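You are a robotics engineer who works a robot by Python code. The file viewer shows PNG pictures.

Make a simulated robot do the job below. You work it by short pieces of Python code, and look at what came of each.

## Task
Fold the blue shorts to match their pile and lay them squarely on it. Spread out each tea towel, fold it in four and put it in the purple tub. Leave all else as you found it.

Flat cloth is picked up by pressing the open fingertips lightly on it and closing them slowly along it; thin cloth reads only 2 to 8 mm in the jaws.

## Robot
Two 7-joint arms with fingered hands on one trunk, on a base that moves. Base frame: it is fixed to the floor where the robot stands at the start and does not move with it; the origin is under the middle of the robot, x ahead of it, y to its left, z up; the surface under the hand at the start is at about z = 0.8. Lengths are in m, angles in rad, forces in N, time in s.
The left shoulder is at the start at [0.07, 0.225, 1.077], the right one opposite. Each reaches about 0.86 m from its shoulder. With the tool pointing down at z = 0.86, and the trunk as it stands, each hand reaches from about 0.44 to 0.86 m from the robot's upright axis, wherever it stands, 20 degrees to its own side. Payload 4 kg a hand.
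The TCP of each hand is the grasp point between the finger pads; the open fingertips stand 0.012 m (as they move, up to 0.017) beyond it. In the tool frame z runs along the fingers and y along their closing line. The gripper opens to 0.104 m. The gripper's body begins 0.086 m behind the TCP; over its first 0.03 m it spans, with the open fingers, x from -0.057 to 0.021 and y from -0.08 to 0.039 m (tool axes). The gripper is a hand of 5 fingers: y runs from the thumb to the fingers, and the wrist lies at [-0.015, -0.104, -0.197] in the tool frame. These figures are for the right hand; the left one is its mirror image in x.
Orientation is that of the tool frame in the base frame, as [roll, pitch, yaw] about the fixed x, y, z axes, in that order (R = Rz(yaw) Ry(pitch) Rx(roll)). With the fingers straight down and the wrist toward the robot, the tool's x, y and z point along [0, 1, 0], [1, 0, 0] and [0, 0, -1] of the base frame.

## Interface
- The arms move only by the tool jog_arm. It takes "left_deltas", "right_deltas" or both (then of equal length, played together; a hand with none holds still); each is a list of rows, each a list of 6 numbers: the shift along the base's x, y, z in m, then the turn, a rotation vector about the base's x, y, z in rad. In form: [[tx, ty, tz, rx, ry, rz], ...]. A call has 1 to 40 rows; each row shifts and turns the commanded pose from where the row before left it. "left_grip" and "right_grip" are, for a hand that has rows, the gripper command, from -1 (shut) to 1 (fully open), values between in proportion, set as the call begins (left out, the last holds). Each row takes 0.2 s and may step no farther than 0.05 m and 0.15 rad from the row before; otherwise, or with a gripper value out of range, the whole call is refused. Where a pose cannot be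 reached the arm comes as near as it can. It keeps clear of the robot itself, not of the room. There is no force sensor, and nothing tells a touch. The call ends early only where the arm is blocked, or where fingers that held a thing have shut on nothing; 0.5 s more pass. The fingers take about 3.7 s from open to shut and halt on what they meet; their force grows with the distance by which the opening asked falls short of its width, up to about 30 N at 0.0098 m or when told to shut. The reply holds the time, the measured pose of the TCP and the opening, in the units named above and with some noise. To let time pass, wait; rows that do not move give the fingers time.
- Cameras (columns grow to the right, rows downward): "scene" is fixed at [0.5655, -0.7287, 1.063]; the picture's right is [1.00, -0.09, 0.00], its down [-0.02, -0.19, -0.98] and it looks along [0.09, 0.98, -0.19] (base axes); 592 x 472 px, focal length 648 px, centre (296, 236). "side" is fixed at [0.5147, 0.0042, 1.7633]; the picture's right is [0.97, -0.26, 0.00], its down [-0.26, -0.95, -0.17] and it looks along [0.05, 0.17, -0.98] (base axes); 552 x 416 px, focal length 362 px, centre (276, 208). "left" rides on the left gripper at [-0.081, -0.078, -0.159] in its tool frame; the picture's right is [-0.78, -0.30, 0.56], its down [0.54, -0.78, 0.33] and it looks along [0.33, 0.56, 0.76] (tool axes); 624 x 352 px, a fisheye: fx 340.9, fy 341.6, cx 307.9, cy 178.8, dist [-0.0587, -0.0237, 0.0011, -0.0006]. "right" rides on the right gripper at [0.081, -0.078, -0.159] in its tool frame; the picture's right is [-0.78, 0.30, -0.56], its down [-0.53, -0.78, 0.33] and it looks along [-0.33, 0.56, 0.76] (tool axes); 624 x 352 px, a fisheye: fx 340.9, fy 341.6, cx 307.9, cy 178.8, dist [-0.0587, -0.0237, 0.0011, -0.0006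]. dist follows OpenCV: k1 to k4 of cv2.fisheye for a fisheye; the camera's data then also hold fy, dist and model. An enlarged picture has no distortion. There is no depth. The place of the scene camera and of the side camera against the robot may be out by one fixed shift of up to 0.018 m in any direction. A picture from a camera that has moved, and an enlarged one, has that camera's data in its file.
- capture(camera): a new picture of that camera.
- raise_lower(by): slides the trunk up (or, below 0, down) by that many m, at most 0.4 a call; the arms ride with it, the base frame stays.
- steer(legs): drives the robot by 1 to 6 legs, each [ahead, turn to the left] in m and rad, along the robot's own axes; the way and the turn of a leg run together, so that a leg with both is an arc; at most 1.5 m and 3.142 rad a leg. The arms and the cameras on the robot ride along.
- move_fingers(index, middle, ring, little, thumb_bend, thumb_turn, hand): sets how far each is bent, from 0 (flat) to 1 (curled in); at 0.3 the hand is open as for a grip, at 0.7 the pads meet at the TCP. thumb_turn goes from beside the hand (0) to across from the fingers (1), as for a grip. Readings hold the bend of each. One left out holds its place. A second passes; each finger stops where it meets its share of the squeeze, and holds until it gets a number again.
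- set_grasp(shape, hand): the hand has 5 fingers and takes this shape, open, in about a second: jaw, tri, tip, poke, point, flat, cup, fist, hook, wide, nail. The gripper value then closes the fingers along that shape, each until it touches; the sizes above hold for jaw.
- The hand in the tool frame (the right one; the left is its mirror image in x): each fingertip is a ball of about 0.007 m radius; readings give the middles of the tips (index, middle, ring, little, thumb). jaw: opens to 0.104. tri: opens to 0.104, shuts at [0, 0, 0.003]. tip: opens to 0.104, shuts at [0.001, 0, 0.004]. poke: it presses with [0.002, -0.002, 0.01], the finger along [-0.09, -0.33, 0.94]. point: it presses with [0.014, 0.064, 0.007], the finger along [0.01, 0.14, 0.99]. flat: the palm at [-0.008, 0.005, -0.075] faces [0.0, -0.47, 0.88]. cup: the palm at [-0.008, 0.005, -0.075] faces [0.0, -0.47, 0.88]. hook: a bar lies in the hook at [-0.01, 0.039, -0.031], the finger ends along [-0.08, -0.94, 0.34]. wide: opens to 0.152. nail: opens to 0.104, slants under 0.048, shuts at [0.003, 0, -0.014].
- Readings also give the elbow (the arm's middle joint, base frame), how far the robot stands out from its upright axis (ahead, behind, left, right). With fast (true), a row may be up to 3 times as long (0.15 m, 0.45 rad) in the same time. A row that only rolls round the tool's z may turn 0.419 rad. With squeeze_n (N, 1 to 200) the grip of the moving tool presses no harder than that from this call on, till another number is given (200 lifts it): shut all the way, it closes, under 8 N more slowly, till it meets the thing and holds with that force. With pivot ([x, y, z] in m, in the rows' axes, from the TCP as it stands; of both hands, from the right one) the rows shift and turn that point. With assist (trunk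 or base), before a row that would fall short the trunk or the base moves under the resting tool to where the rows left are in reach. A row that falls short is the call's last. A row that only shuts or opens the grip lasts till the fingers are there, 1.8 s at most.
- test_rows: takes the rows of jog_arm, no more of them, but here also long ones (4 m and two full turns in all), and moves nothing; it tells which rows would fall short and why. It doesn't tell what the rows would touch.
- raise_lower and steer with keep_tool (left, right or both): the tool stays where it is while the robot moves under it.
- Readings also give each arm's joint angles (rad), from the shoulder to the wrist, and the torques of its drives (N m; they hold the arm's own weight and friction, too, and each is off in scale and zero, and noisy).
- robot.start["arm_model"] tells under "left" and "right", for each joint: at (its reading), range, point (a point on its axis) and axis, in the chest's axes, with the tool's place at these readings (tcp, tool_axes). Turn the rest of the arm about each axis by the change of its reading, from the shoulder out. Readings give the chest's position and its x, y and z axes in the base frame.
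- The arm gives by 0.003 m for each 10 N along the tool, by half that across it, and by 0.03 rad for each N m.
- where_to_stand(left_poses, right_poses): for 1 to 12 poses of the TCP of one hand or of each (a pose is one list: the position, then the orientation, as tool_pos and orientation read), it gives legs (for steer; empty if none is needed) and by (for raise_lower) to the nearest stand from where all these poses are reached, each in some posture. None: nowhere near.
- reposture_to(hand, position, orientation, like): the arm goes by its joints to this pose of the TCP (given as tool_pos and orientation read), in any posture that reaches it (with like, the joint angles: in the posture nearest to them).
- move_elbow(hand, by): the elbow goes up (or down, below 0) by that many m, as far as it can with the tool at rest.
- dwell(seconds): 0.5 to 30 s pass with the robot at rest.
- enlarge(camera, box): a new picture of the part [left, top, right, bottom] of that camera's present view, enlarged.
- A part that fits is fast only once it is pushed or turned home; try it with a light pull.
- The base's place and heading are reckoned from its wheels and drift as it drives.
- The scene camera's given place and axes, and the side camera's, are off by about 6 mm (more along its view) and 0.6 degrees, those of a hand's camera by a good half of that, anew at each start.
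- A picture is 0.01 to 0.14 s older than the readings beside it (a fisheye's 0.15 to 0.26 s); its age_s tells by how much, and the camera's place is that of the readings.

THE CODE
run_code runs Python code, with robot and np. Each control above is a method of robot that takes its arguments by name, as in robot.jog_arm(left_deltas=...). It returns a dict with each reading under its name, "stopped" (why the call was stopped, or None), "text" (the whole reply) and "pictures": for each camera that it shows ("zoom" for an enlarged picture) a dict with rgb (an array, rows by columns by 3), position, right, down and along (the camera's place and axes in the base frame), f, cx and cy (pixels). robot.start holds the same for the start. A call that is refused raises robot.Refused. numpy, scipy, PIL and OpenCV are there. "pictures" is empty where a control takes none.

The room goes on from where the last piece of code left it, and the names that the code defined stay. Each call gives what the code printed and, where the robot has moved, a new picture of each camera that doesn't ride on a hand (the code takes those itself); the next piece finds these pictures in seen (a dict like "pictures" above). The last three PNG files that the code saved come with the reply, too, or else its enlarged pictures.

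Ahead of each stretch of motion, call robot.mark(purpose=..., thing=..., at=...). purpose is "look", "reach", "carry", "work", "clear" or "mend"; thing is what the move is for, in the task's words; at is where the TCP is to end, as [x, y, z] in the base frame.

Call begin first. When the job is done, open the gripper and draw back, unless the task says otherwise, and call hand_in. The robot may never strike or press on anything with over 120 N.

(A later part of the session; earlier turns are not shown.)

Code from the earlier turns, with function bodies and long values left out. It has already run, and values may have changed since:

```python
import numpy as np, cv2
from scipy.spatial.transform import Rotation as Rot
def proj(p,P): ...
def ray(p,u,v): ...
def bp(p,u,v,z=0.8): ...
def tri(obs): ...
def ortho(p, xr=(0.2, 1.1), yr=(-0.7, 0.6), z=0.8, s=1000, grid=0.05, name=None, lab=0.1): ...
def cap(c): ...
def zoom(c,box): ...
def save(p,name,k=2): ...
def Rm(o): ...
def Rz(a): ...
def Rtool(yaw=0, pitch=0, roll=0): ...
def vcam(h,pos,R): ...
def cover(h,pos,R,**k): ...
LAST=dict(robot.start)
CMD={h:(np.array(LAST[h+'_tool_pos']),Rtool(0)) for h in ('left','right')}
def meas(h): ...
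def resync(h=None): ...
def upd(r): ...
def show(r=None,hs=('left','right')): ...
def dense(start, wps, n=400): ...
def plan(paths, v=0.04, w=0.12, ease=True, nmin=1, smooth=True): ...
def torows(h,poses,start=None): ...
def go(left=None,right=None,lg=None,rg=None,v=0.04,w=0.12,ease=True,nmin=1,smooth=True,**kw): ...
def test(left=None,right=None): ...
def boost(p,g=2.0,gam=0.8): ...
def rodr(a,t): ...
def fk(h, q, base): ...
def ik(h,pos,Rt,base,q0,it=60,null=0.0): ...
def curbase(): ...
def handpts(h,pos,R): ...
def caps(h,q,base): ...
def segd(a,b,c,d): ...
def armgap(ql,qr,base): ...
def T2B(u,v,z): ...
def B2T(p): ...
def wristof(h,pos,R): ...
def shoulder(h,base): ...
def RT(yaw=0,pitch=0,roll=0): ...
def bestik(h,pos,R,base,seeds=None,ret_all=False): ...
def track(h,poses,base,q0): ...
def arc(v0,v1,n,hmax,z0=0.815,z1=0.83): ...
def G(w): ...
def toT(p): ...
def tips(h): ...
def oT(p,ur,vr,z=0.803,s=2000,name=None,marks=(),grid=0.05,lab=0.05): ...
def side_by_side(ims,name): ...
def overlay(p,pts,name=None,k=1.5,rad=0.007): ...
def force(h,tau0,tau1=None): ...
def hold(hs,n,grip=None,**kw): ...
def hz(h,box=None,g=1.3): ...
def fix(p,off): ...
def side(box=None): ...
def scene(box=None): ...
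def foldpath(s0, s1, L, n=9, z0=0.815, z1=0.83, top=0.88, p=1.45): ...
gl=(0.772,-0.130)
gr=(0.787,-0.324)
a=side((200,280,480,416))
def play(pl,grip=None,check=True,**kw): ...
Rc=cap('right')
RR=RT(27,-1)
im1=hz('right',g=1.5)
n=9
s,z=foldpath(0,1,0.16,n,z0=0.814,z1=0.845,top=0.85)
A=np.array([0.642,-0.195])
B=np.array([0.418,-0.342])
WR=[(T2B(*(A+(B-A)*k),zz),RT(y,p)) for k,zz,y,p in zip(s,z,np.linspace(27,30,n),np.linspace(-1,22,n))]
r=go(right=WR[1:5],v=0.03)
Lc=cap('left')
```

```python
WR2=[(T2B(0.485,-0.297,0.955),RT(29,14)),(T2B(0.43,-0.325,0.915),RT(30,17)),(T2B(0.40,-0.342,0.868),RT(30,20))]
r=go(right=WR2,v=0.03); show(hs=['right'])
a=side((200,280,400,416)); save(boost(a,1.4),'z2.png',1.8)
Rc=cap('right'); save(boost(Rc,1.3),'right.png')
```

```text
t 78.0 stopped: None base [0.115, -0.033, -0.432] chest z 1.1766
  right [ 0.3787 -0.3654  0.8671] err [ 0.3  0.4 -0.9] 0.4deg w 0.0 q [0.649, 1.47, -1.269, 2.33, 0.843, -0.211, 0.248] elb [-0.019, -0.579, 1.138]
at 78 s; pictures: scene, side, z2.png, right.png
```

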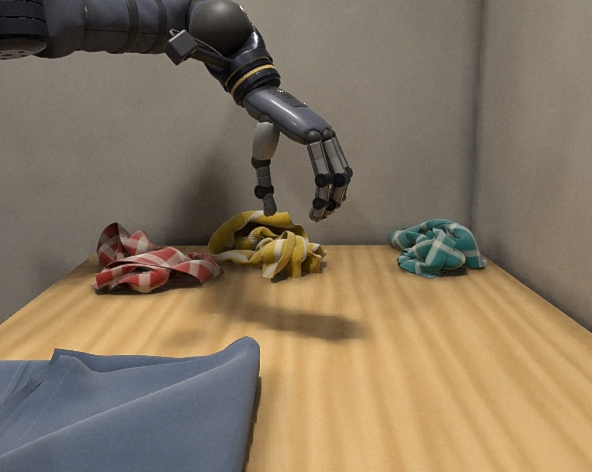

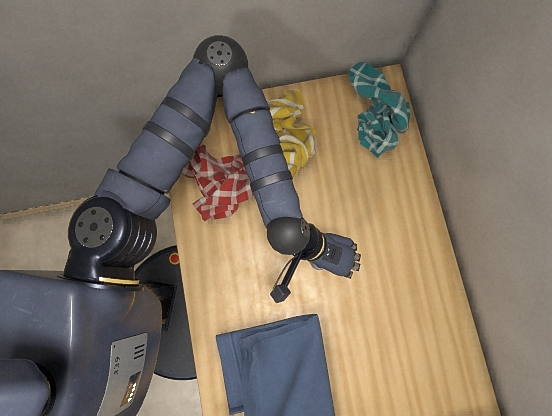

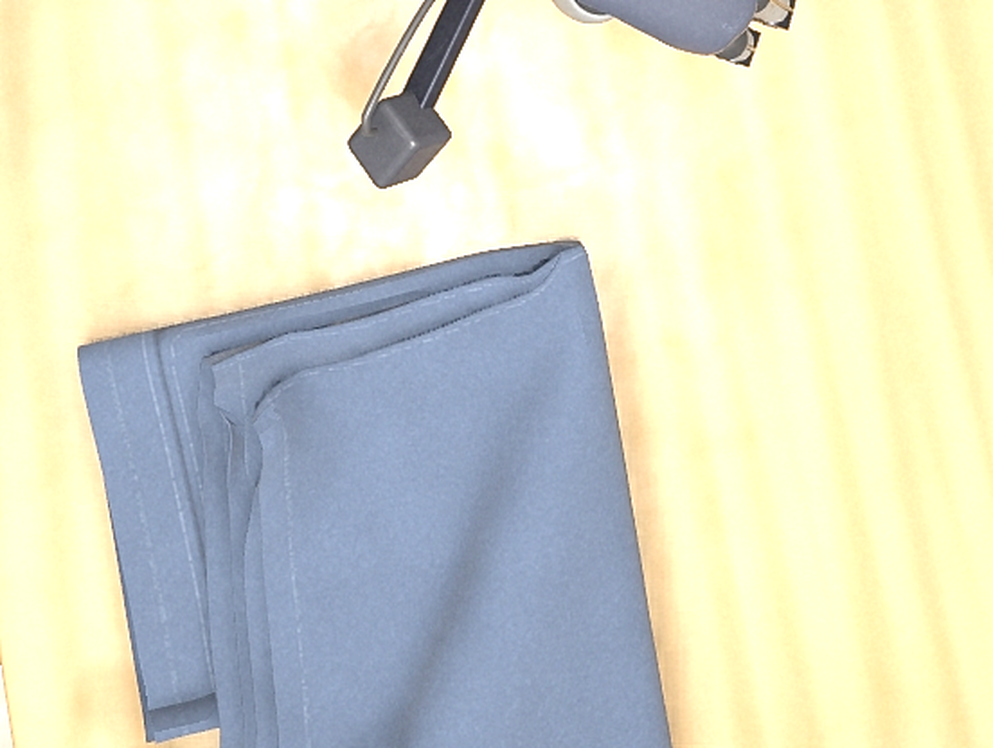

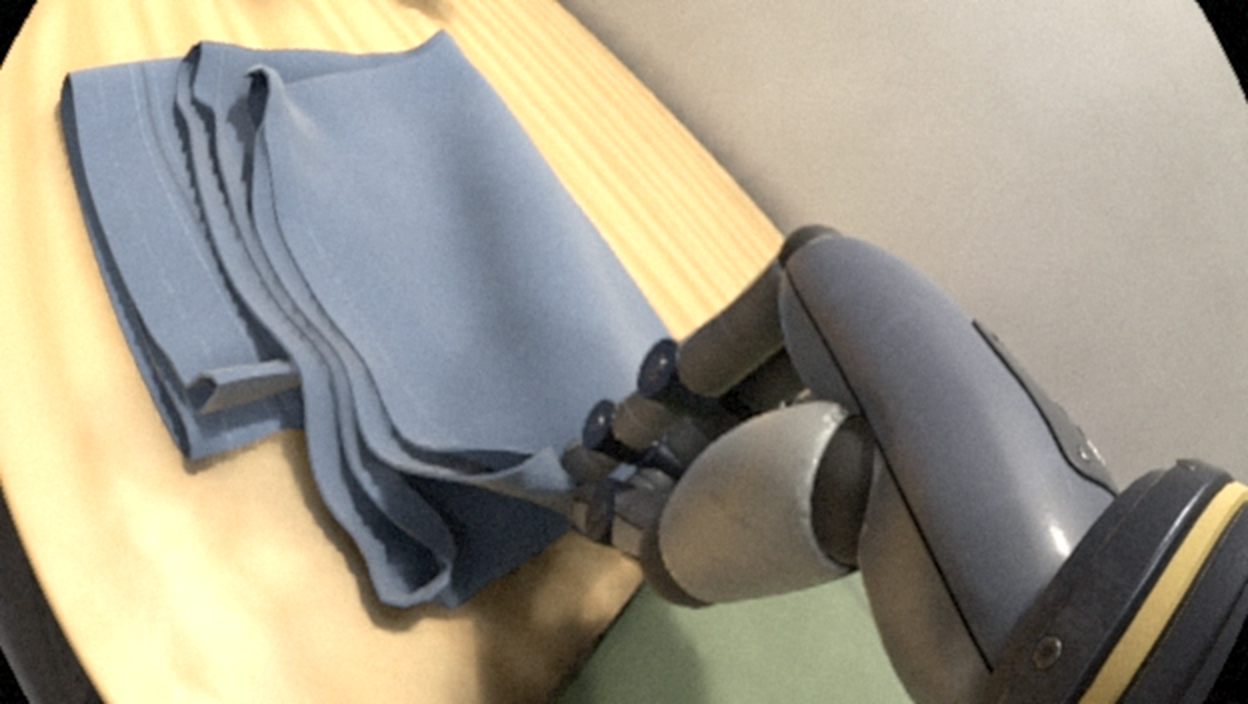

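```python
r=go(right=[(T2B(0.396,-0.344,0.84),RT(28,22))],v=0.02)
r=hold(('right',),1,{'right':G(0.03)})
RL=RT(-12,-10); RR=RT(12,-10)
robot.mark(purpose='reach',thing='blue shorts',at=T2B(0.57,-0.30,0.825).round(3).tolist())
r=go(left=[(T2B(0.615,0.02,0.945),RT(-28,-1)),(T2B(0.59,-0.06,0.915),RT(-18,-6)),(T2B(0.572,-0.108,0.875),RL)],right=[(T2B(0.388,-0.346,0.875),RT(26,16)),(T2B(0.48,-0.32,0.905),RT(18,2)),(T2B(0.572,-0.303,0.875),RR)],lg=G(0.07),rg=G(0.07),v=0.035); show()
Lc=cap('left'); Rc=cap('right')
side_by_side([oT(boost(Lc,1.3),(0.40,0.70),(-0.3,0.0),marks=[B2T(t) for t in tips('left')],s=2200,z=0.815),oT(boost(Rc,1.3),(0.40,0.7),(-0.42,-0.12),marks=[B2T(t) for t in tips('right')],s=2200,z=0.815)],'z1.png')
a=side((200,280,400,416)); oT(boost(a,1.3),(0.28,0.7),(-0.4,0.0),z=0.815,name='z2.png')
a=scene((0,260,350,472)); save(boost(a,1.4),'z3.png',1.6)
```

```text
t 82.5 stopped: None base [0.115, -0.033, -0.432] chest z 1.1766
  left [ 0.5644 -0.1425  0.874 ] err [ 0.1  0.2 -1. ] 0.4deg w 0.0684 q [1.557, 0.583, -1.862, 2.096, 0.929, -1.405, 1.803] elb [0.599, 0.174, 1.167]
  right [ 0.5527 -0.3369  0.8747] err [ 0.3  0.5 -0.3] 0.2deg w 0.07 q [1.059, 0.635, -1.189, 1.817, 0.965, -1.307, 0.513] elb [0.231, -0.533, 1.048]
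at 82 s; pictures: scene, side, z1.png, z2.png, z3.png
```

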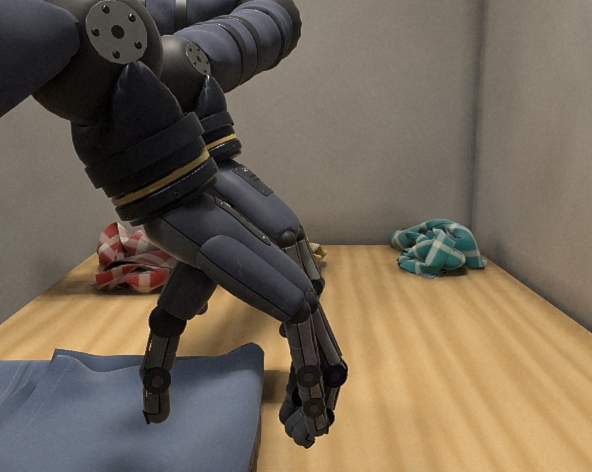

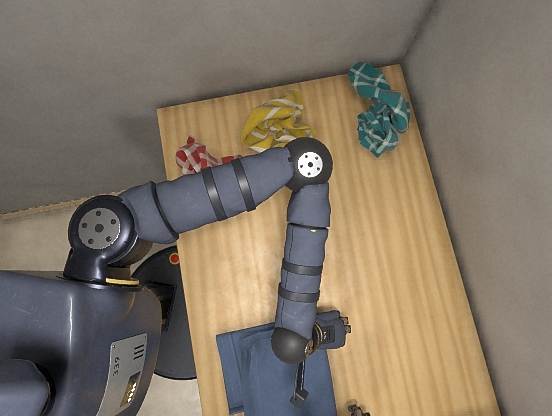

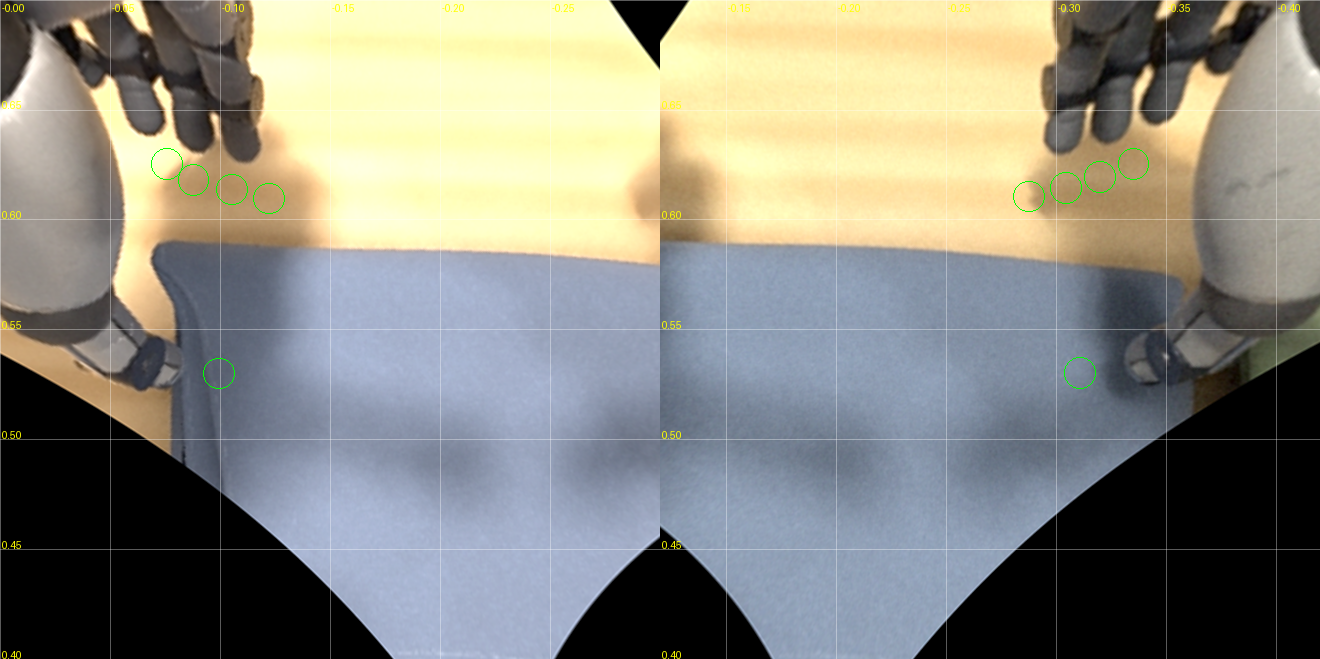

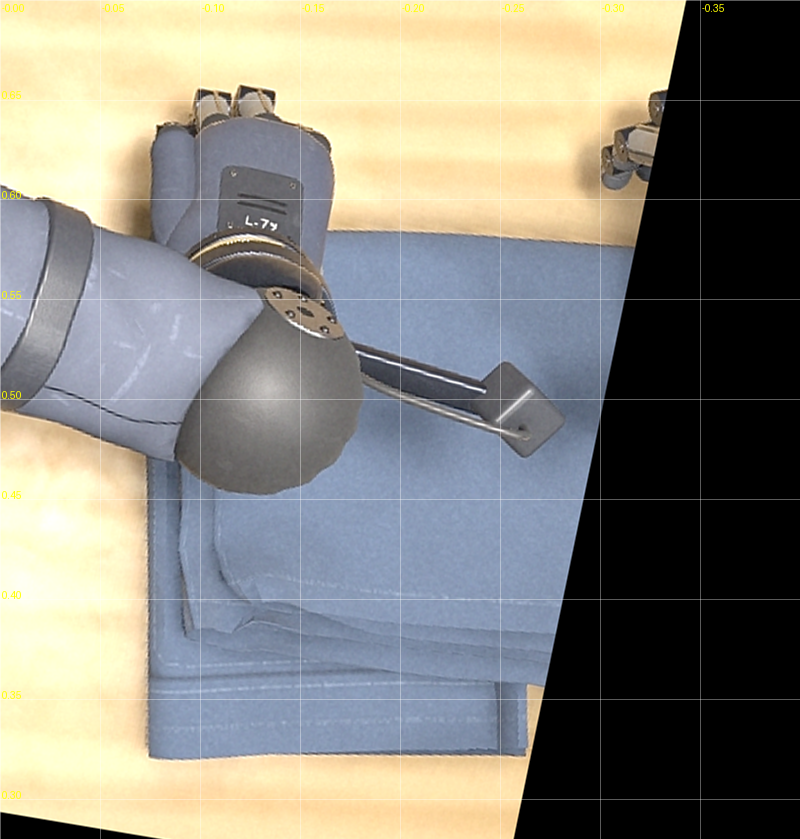

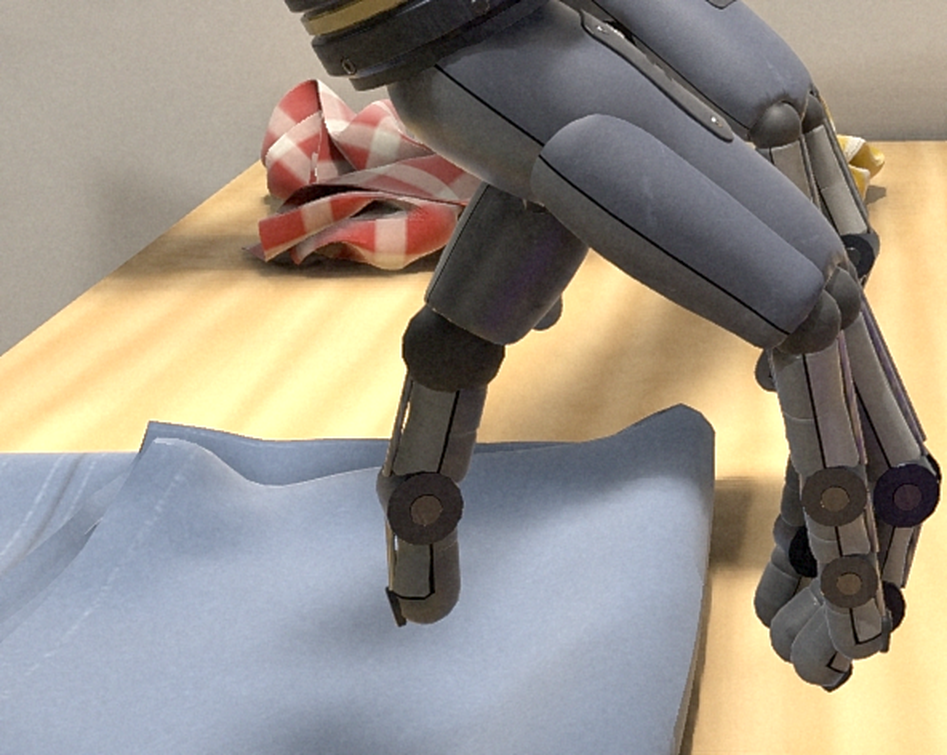

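```python
gl=(0.561,-0.118); gr=(0.551,-0.312)
r=go(left=[(T2B(*gl,0.845),RL),(T2B(*gl,0.8188),RL)],right=[(T2B(*gr,0.845),RR),(T2B(*gr,0.8188),RR)],v=0.016); show()
robot.mark(purpose='carry',thing='blue shorts',at=T2B(0.345,-0.615,0.85).round(3).tolist())
r=go(left=[(T2B(*gl,0.8125),RL)],right=[(T2B(*gr,0.8125),RR)],lg=-1,rg=-1,nmin=13,ease=False); show()
for h in ('left','right'): print(LAST[h+'_fingertips'],LAST[h+'_bend'])
a=scene((150,300,400,472)); save(boost(a,1.5),'z2.png',1.5)
side_by_side([hz('left',g=1.6),hz('right',g=1.6)],'z3.png')
```

```text
t 84.0 stopped: None base [0.115, -0.033, -0.432] chest z 1.1767
  left [ 0.5532 -0.1518  0.8188] err [ 0.5  0.2 -0. ] 0.4deg w 0.0684 q [1.45, 0.515, -1.929, 2.03, 0.801, -1.363, 1.873] elb [0.597, 0.154, 1.134]
  right [ 0.5315 -0.3445  0.8197] err [0.6 0.6 0.9] 0.2deg w 0.0696 q [0.963, 0.691, -1.243, 1.831, 0.881, -1.185, 0.518] elb [0.204, -0.537, 1.03]
t 89.7 stopped: None base [0.115, -0.033, -0.432] chest z 1.1767
  left [ 0.5533 -0.1522  0.8163] err [ 0.6 -0.2  3.8] 0.6deg w 0.0 q [1.442, 0.515, -1.929, 2.023, 0.791, -1.358, 1.873] elb [0.597, 0.154, 1.132]
  right [ 0.5316 -0.3438  0.8172] err [0.7 1.3 4.7] 0.3deg w 0.0 q [0.956, 0.688, -1.244, 1.824, 0.88, -1.178, 0.515] elb [0.204, -0.536, 1.028]
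[[-0.0064, 0.0057, 0.005], [0.0139, 0.0046, 0.0043], [0.0277, 0.0015, 0.0007], [0.042, 0.0017, -0.0114], [-0.0021, -0.0123, 0.0035]] [0.67, 0.7, 0.71, 0.72, 0.67, 1.0]
[[0.0074, 0.0042, 0.0056], [-0.0069, 0.0039, 0.0045], [-0.0266, -0.0018, -0.0006], [-0.0416, 0.002, -0.0122], [0.003, -0.0132, 0.0031]] [0.68, 0.71, 0.72, 0.72, 0.66, 1.0]
at 91 s; pictures: scene, side, z2.png, z3.png
```

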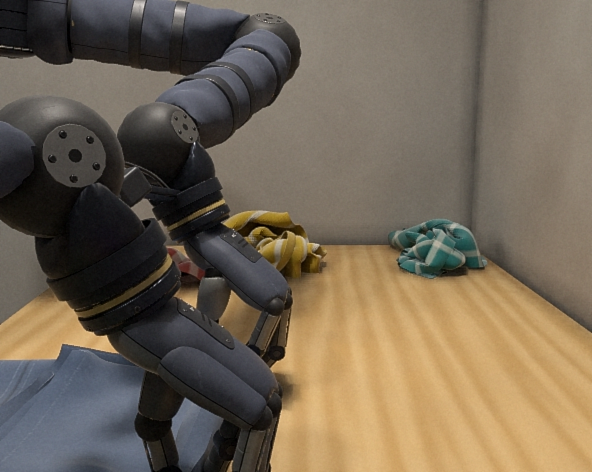

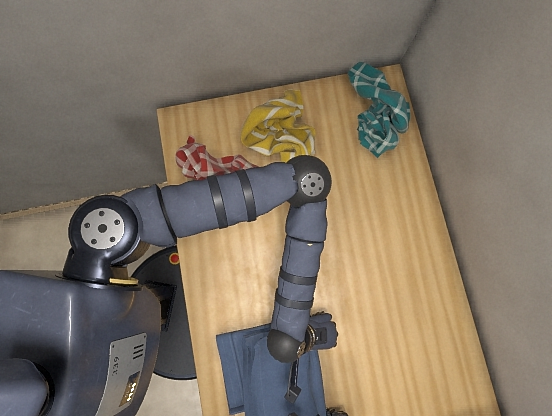

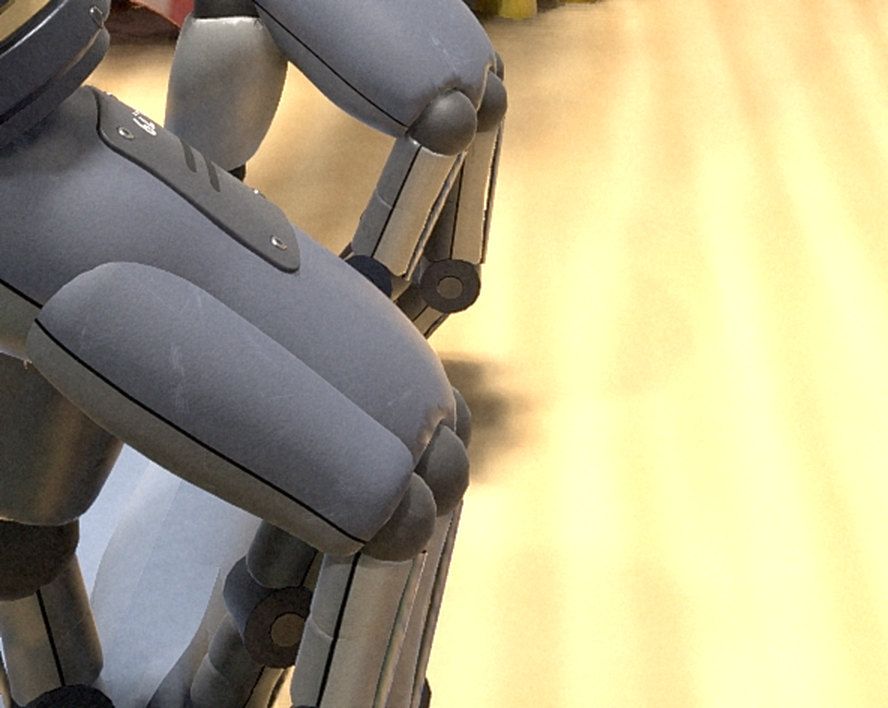

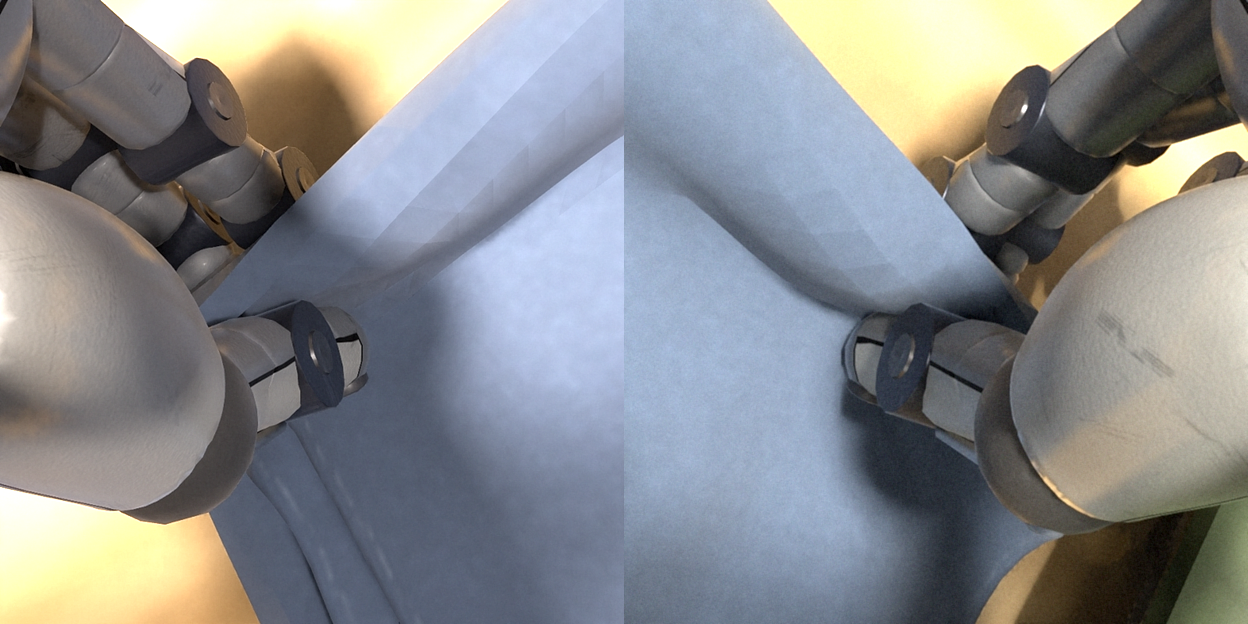

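```python
DV=-0.304
def pair(u,z,dv=0,p=-10,yl=-12,yr=12,du=0.0): return (T2B(u,gl[1]+dv,z),RT(yl,p)),(T2B(u+du,gr[1]+dv,z),RT(yr,p))
lift=[pair(0.555,0.87,du=-0.01),pair(0.54,1.0,du=-0.008),pair(0.545,1.10,du=-0.008,p=-5)]
rest=[pair(0.575,1.105,DV,p=0,du=-0.008),pair(0.56,1.05,DV,p=0,du=-0.008),pair(0.45,0.95,DV,p=5,du=-0.008),pair(0.345,0.85,DV,p=10,du=-0.008)]
print(test(left=[w[0] for w in lift+rest],right=[w[1] for w in lift+rest]))
r=go(left=[w[0] for w in lift],right=[w[1] for w in lift],v=0.025); show()
Lc=cap('left'); Rc=cap('right'); save(boost(Lc,1.3),'left.png'); save(boost(Rc,1.3),'right.png')
```

```text
left hand would fall short: row 4, 5, 6, 7 (row 4: the arm would meet the robot's body; short by 0.01 m and 0.0 rad; no clear posture reaches the last pose from here; it does with the tool turned by [-0.262, 0.454, -0.07] rad about the base axes; with assist the robot looks for a place from which the rows are in reach)
t 97.6 stopped: None base [0.115, -0.033, -0.432] chest z 1.1755
  left [ 0.537  -0.1512  1.0995] err [ 0.2 -0.1 -0.5] 0.5deg w 0.0 q [1.955, 0.548, -1.513, 2.138, 1.438, -1.707, 1.723] elb [0.58, 0.171, 1.286]
  right [ 0.5176 -0.3431  1.099 ] err [ 0.6  1.1 -1. ] 0.1deg w 0.0 q [1.428, 0.696, -0.962, 1.972, 1.326, -1.635, 0.588] elb [0.239, -0.557, 1.149]
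at 98 s; pictures: scene, side, left.png, right.png
```

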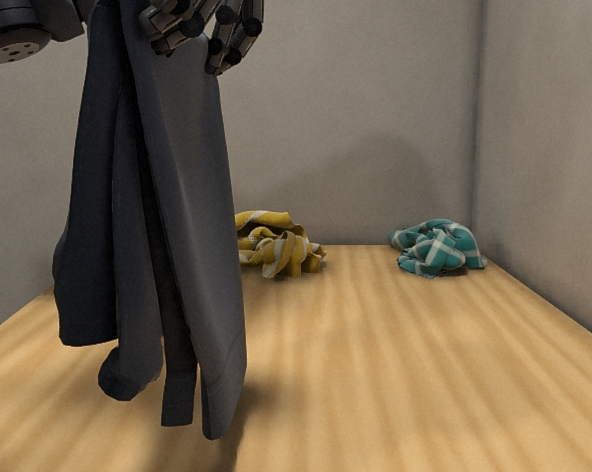

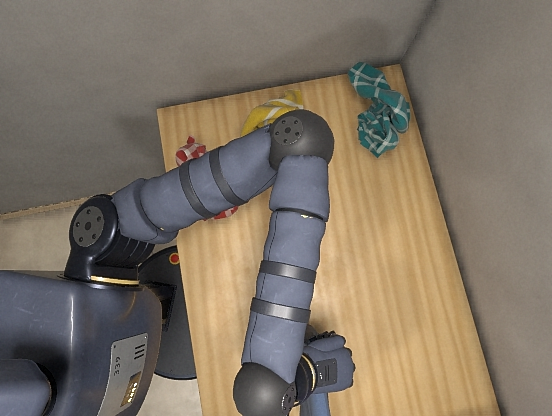

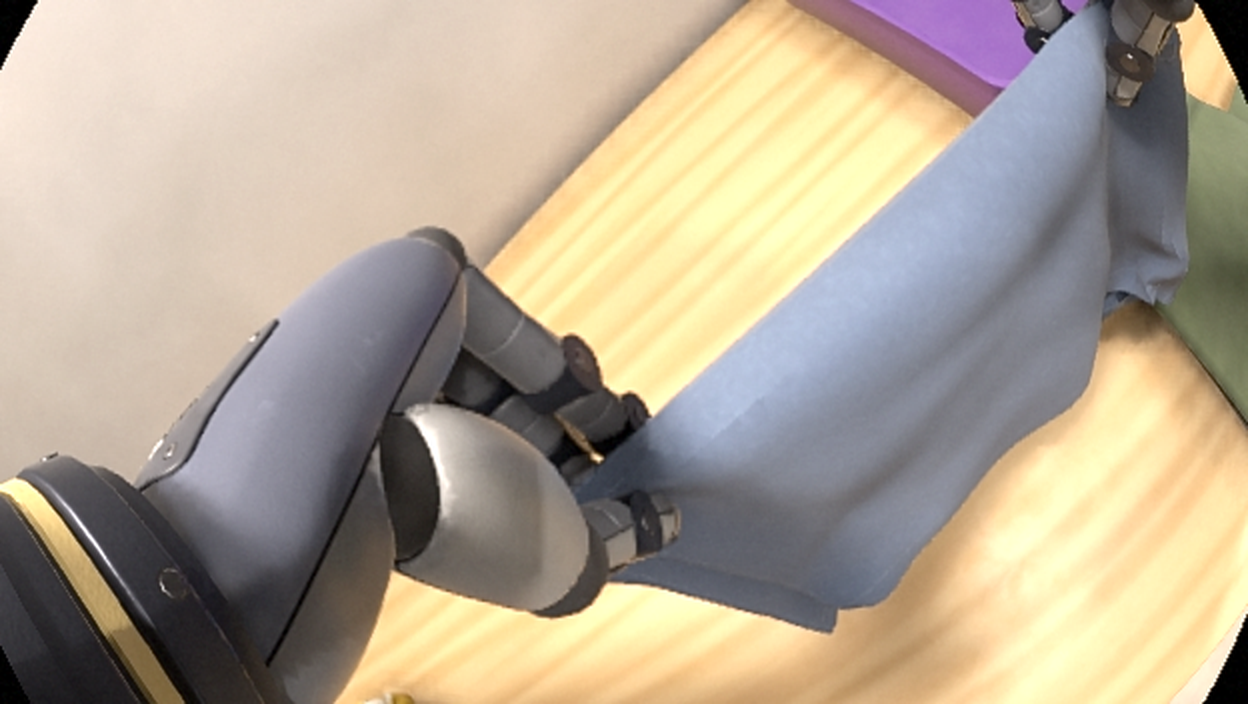

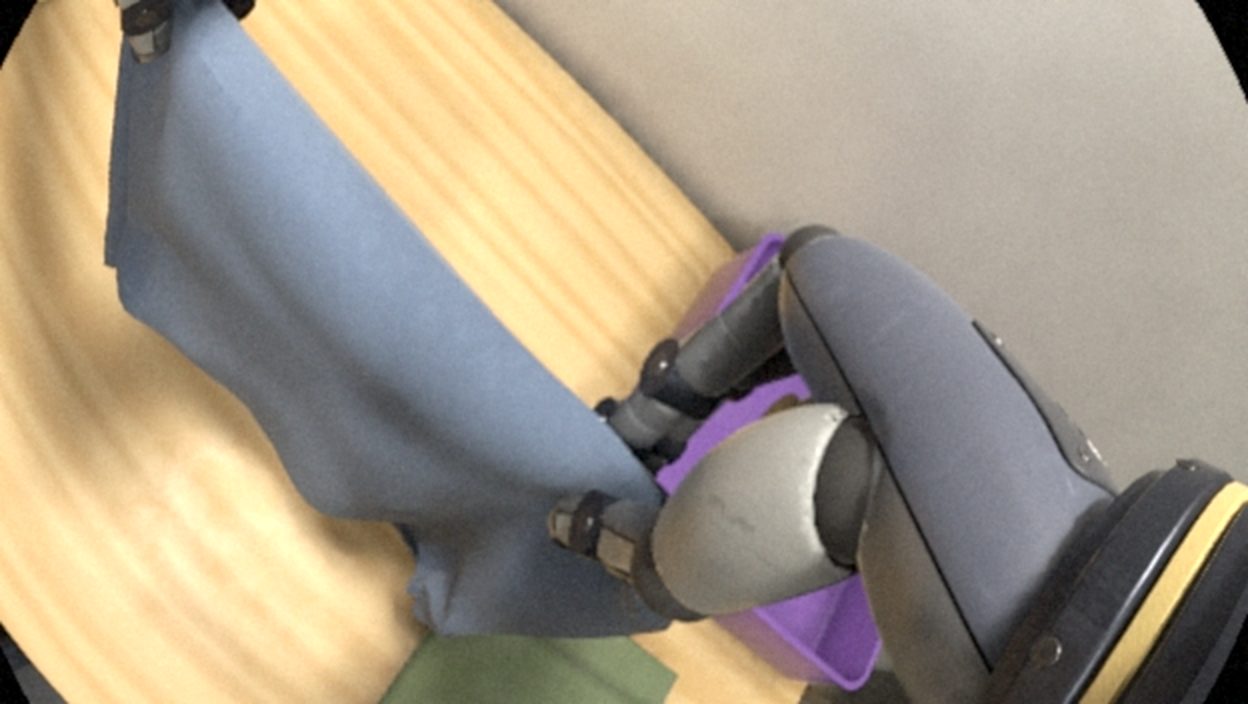

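```python
def pose6(w): return [float(x) for x in np.r_[w[0],Rot.from_matrix(w[1]).as_euler('xyz')]]
def test_at(base,left=None,right=None):
    # test the poses as they would stand relative to the robot on another base (x,y,heading,chest z)
    b0=curbase(); M=Rz(b0[2]-base[2]); o0=np.array([b0[0],b0[1],b0[3]]); o1=np.array([base[0],base[1],base[3]])
    f=lambda W: None if W is None else [(M@(np.asarray(p)-o1)+o0,M@R) for p,R in W]
    return test(f(left),f(right))
for pe in (0,-10):
  rest=[pair(0.575,1.105,DV,p=0,du=-0.008),pair(0.56,1.05,DV,p=0,du=-0.008),pair(0.45,0.95,DV,p=pe/2,du=-0.008),pair(0.345,0.85,DV,p=pe,du=-0.008)]
  r=robot.where_to_stand(left_poses=[pose6(w[0]) for w in rest],right_poses=[pose6(w[1]) for w in rest]); print(pe,r['text'][:300])
  b=curbase()
  for hd in (-36,-42,-48,-54):
    print(pe,hd,test_at((b[0],b[1],hd,b[3]),[w[0] for w in rest],[w[1] for w in rest])[:330].replace('\n',' | '))
```

```text
0 legs: [[0.0, -1.571], [0.15, 0.0], [0.0, 1.571]]
by: 0.0
0 -36 left hand would fall short: row 4 (row 4: the arm would meet the robot's body; short by 0.038 m and 0.0 rad; no clear posture reaches the last pose from here; it does with the tool turned by [0.017, 0.262, 0.0] rad about the base axes; with assist the robot looks for a place from which the rows are in reach)
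0 -42 every row is in reach
0 -48 every row is in reach
0 -54 right hand would fall short: row 1, 2 (row 1: the arm is stretched; short by 0.015 m and 0.035 rad; another posture of the arm reaches the last pose; with assist the robot looks for a place from which the rows are in reach)
-10 legs: [[0.0, -1.571], [0.15, 0.0], [0.0, 1.571]]
by: 0.0
-10 -36 left hand would fall short: row 4 (row 4: the arm would meet the robot's body; short by 0.005 m and 0.0 rad; the last pose is in reach with the trunk moved by -0.05 m; with assist the robot looks for a place from which the rows are in reach)
-10 -42 every row is in reach
-10 -48 every row is in reach
-10 -54 right hand would fall short: row 1, 2 (row 1: the arm is stretched; short by 0.015 m and 0.035 rad; another posture of the arm reaches the last pose; with assist the robot looks for a place from which the rows are in reach)
at 100 s; pictures: scene, side
```

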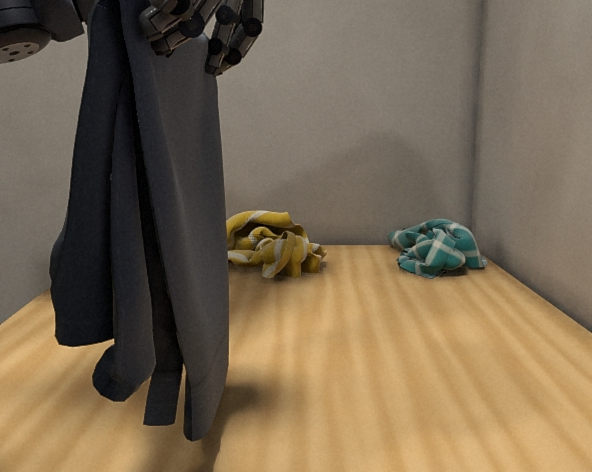

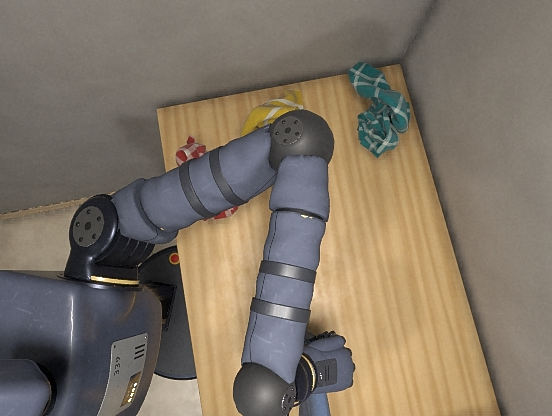

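```python
def pair2(u,z,pl_,pr_,dv=DV): return (T2B(u,gl[1]+dv,z),RT(-12,pl_)),(T2B(u-0.006,gr[1]+dv,z),RT(12,pr_))
rest=[pair2(0.607,1.10,15,15),pair2(0.60,1.06,15,15),pair2(0.565,1.015,12,15),pair2(0.46,0.945,5,15),pair2(0.38,0.88,0,15),pair2(0.338,0.855,0,15)]
b=curbase(); print(test_at((b[0],b[1],-46,b[3]),[w[0] for w in rest],[w[1] for w in rest]))
r=upd(robot.steer(legs=[[0,-0.375]])); resync(); print(curbase(),[B2T(meas(h)[0]).round(3) for h in ('left','right')])
w0=pair2(0.597,1.102,15,15)
r=go(left=[w0[0]],right=[w0[1]],v=0.025); show()
Lc=cap('left'); Rc=cap('right'); save(boost(Lc,1.3),'left.png'); save(boost(Rc,1.3),'right.png')
```

```text
every row is in reach
(0.1124, -0.0341, np.float64(-45.93998785309247), 1.1755) [array([ 0.481, -0.27 ,  1.099]), array([ 0.404, -0.446,  1.099])]
t 105.6 stopped: None base [0.1136, -0.0336, -0.803] chest z 1.1756
  left [ 0.5704 -0.4579  1.1018] err [ 0.3 -0.2 -0.2] 0.2deg w 0.0 q [1.92, 0.171, -1.747, 1.506, 1.038, -1.712, 1.796] elb [0.565, -0.124, 1.285]
  right [ 0.5531 -0.6503  1.1019] err [ 0.8  0.6 -0.1] 0.2deg w 0.0 q [1.473, 0.304, -0.817, 0.754, 1.48, -1.229, -0.653] elb [0.161, -0.528, 1.158]
at 106 s; pictures: scene, side, left.png, right.png
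```

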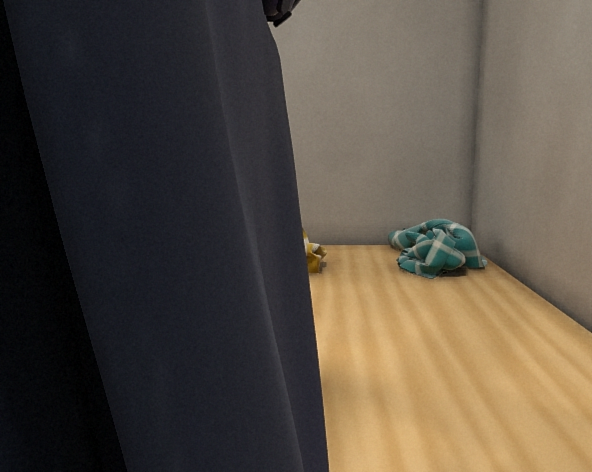

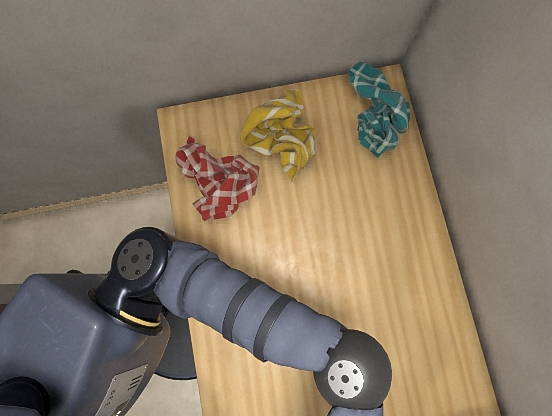

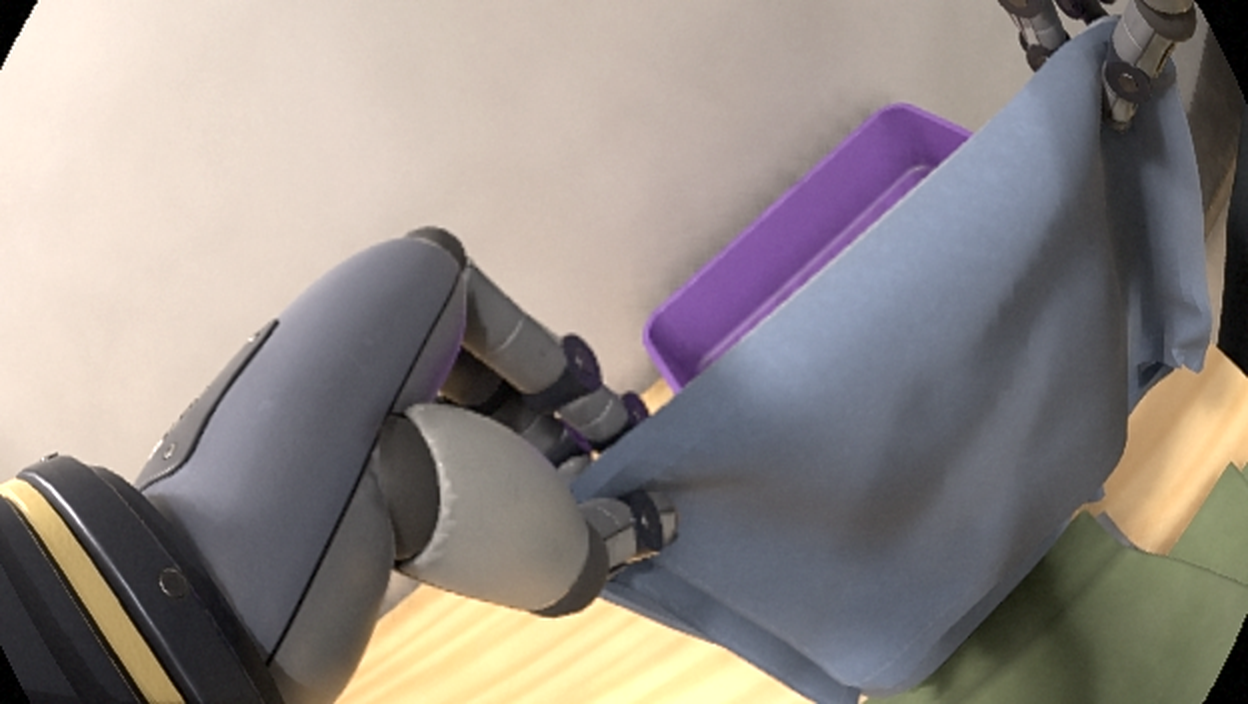

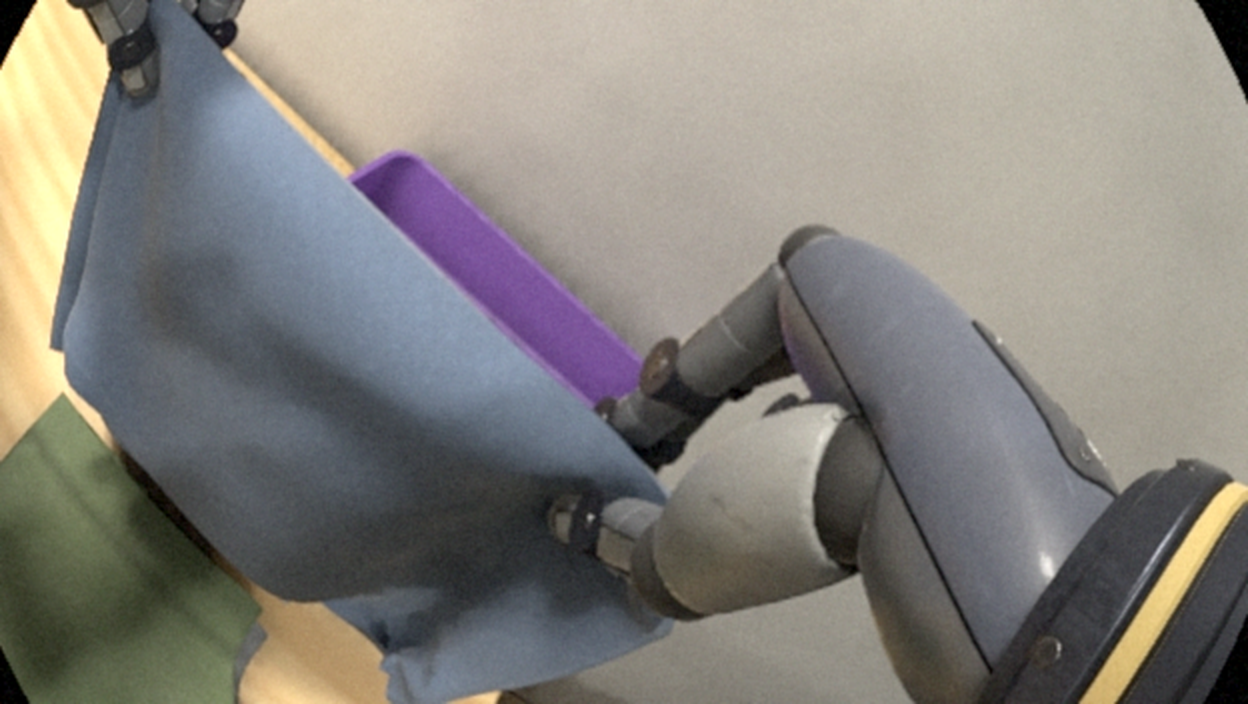

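```python
def tri2(l,r_,L=None,R=None):
    X,res=tri([(L or Lc,l[0]/2,l[1]/2),(R or Rc,r_[0]/2,r_[1]/2)]); return B2T(X).round(3),res
print('pile farR',tri2((1085,512),(261,608)),'farL',B2T(bp(Rc,64/2,393/2,0.825)).round(3),B2T(bp(Rc,261/2,608/2,0.825)).round(3))
print('hem inner',tri2((860,702),(52,349)),'hem inner2',tri2((862,690),(68,380)),'hem outer',tri2((1203,370),(390,700)))
```

```text
pile farR (array([ 0.576, -0.565,  0.842]), array([0.0009, 0.0009])) farL [ 0.583 -0.374  0.825] [ 0.582 -0.566  0.825]
hem inner (array([ 0.543, -0.421,  0.973]), array([0.0029, 0.0029])) hem inner2 (array([ 0.561, -0.412,  0.918]), array([0.0003, 0.0003])) hem outer (array([ 0.542, -0.629,  0.96 ]), array([0.0032, 0.0032]))
at 106 s; pictures: none, as the robot has not moved
```

```python
DV=-0.302
rest=[pair2(0.607,1.075,15,15,DV),pair2(0.595,1.045,15,15,DV),pair2(0.562,1.012,12,15,DV),pair2(0.46,0.945,5,15,DV),pair2(0.39,0.892,0,15,DV)]
r=go(left=[w[0] for w in rest],right=[w[1] for w in rest],v=0.022); show()
Lc=cap('left'); Rc=cap('right'); save(boost(Lc,1.3),'left.png'); save(boost(Rc,1.3),'right.png')
```

```text
t 110.9 stopped: None base [0.1137, -0.0336, -0.803] chest z 1.1765
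  left [ 0.3632 -0.4433  0.8923] err [-0.4 -0.3  0.3] 0.1deg w 0.0 q [1.445, -0.133, -1.719, 1.553, 0.934, -1.836, 2.197] elb [0.501, -0.202, 1.133]
  right [ 0.347  -0.6354  0.8918] err [ 1.2  0.9 -0.2] 0.3deg w 0.0 q [0.742, 0.915, -0.712, 1.527, 1.649, -0.939, -0.735] elb [-0.075, -0.527, 1.031]
at 111 s; pictures: scene, side, left.png, right.png
```

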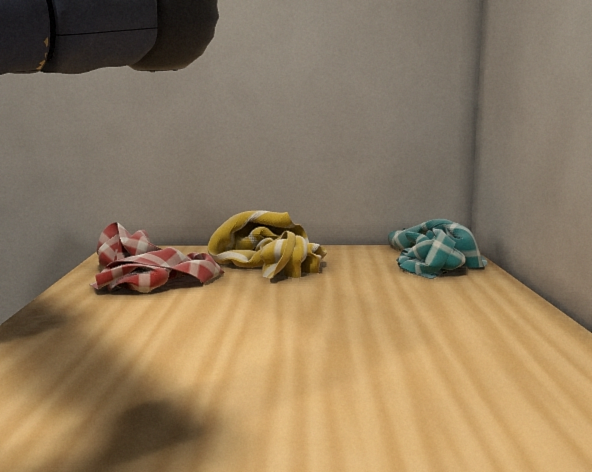

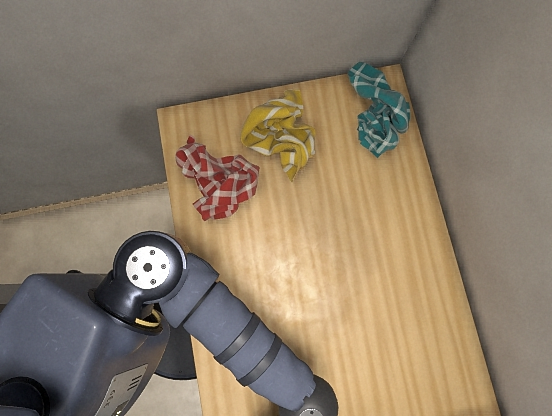

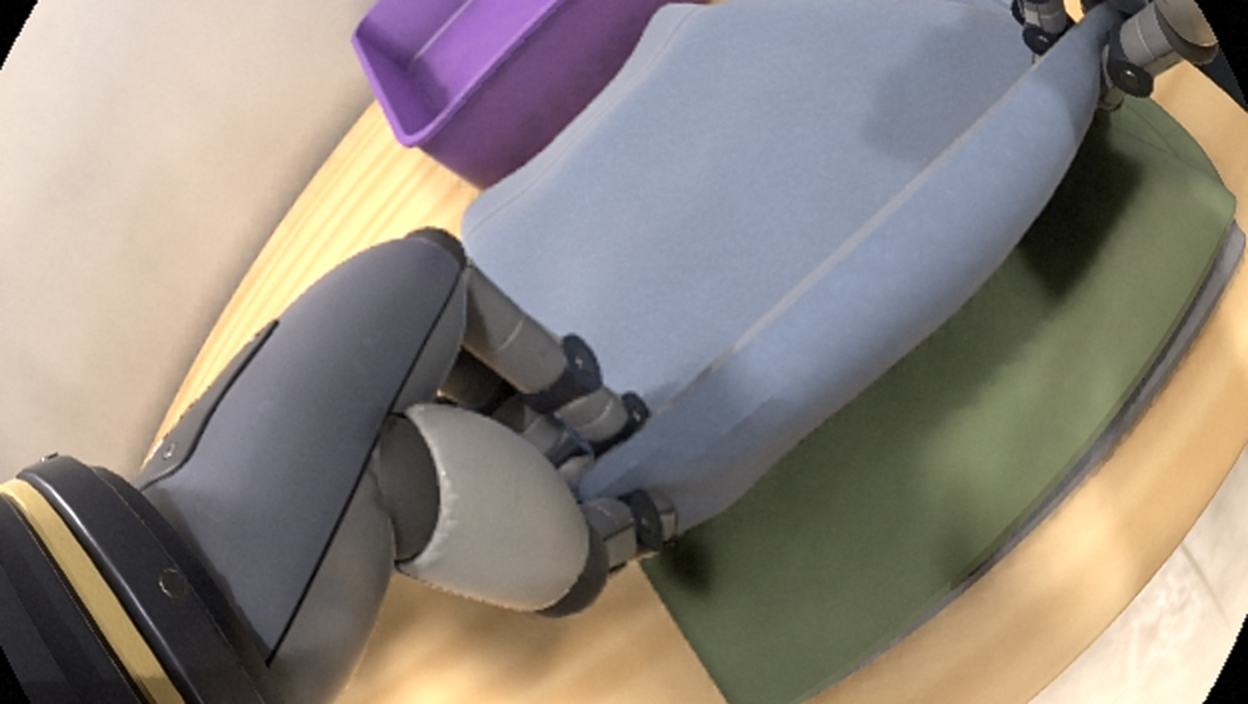

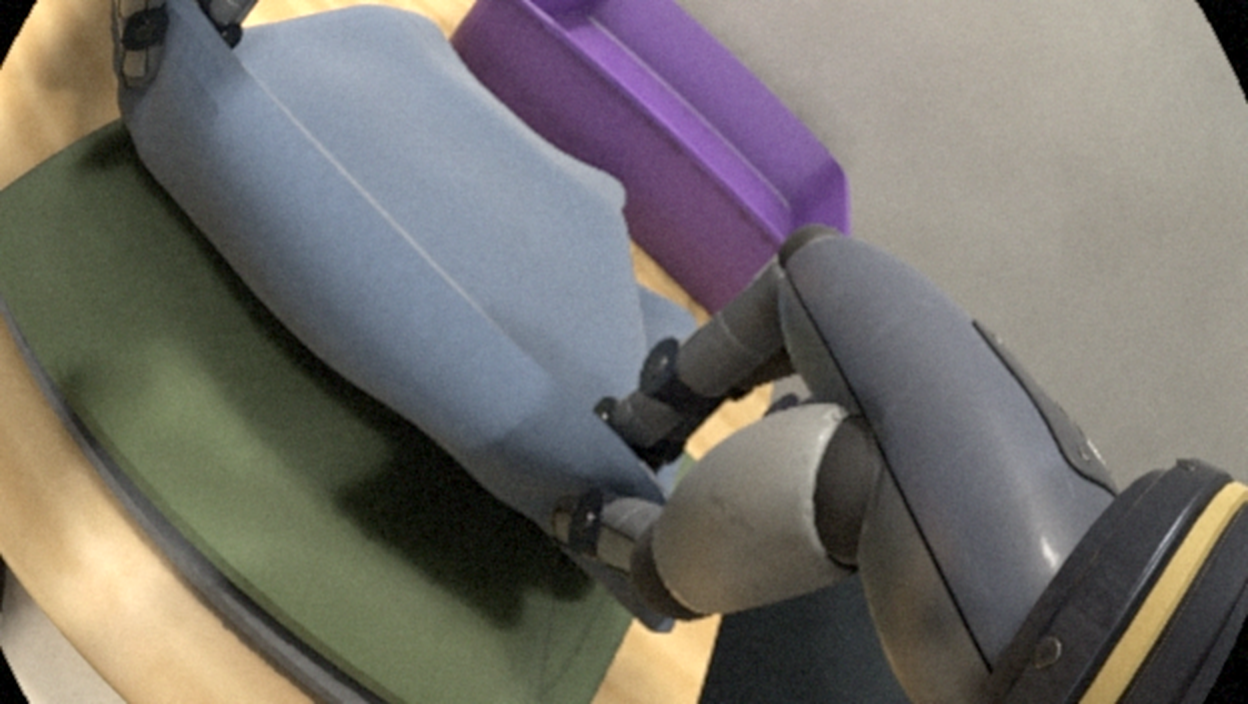

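```python
print('pile near edge',B2T(bp(Lc,735/2,703/2,0.825)).round(3),B2T(bp(Lc,645/2,565/2,0.825)).round(3),B2T(bp(Lc,1000/2,565/2,0.825)).round(3),B2T(bp(Lc,1235/2,200/2,0.825)).round(3))
rest=[pair2(0.36,0.873,0,17,DV),pair2(0.335,0.858,0,20,DV)]
r=go(left=[w[0] for w in rest],right=[w[1] for w in rest],v=0.016); show()
Lc=cap('left'); Rc=cap('right'); save(boost(Lc,1.3),'left.png'); save(boost(Rc,1.3),'right.png')
side_by_side([oT(boost(Lc,1.3),(0.25,0.68),(-0.75,-0.32),s=1500,z=0.84),oT(boost(Rc,1.3),(0.25,0.68),(-0.75,-0.32),s=1500,z=0.84)],'z1.png')
```

```text
pile near edge [ 0.327 -0.385  0.825] [ 0.393 -0.384  0.825] [ 0.307 -0.486  0.825] [ 0.318 -0.66   0.825]
t 112.8 stopped: None base [0.1137, -0.0336, -0.803] chest z 1.1755
  left [ 0.3097 -0.4395  0.8597] err [1.  0.2 1.7] 0.3deg w 0.0 q [1.279, -0.246, -1.691, 1.492, 0.789, -1.925, 2.222] elb [0.461, -0.213, 1.083]
  right [ 0.2927 -0.6313  0.859 ] err [1.8 1.6 1. ] 0.6deg w 0.0 q [0.476, 1.031, -0.574, 1.581, 1.868, -0.819, -0.984] elb [-0.132, -0.503, 1.024]
at 113 s; pictures: scene, side, left.png, right.png, z1.png
```

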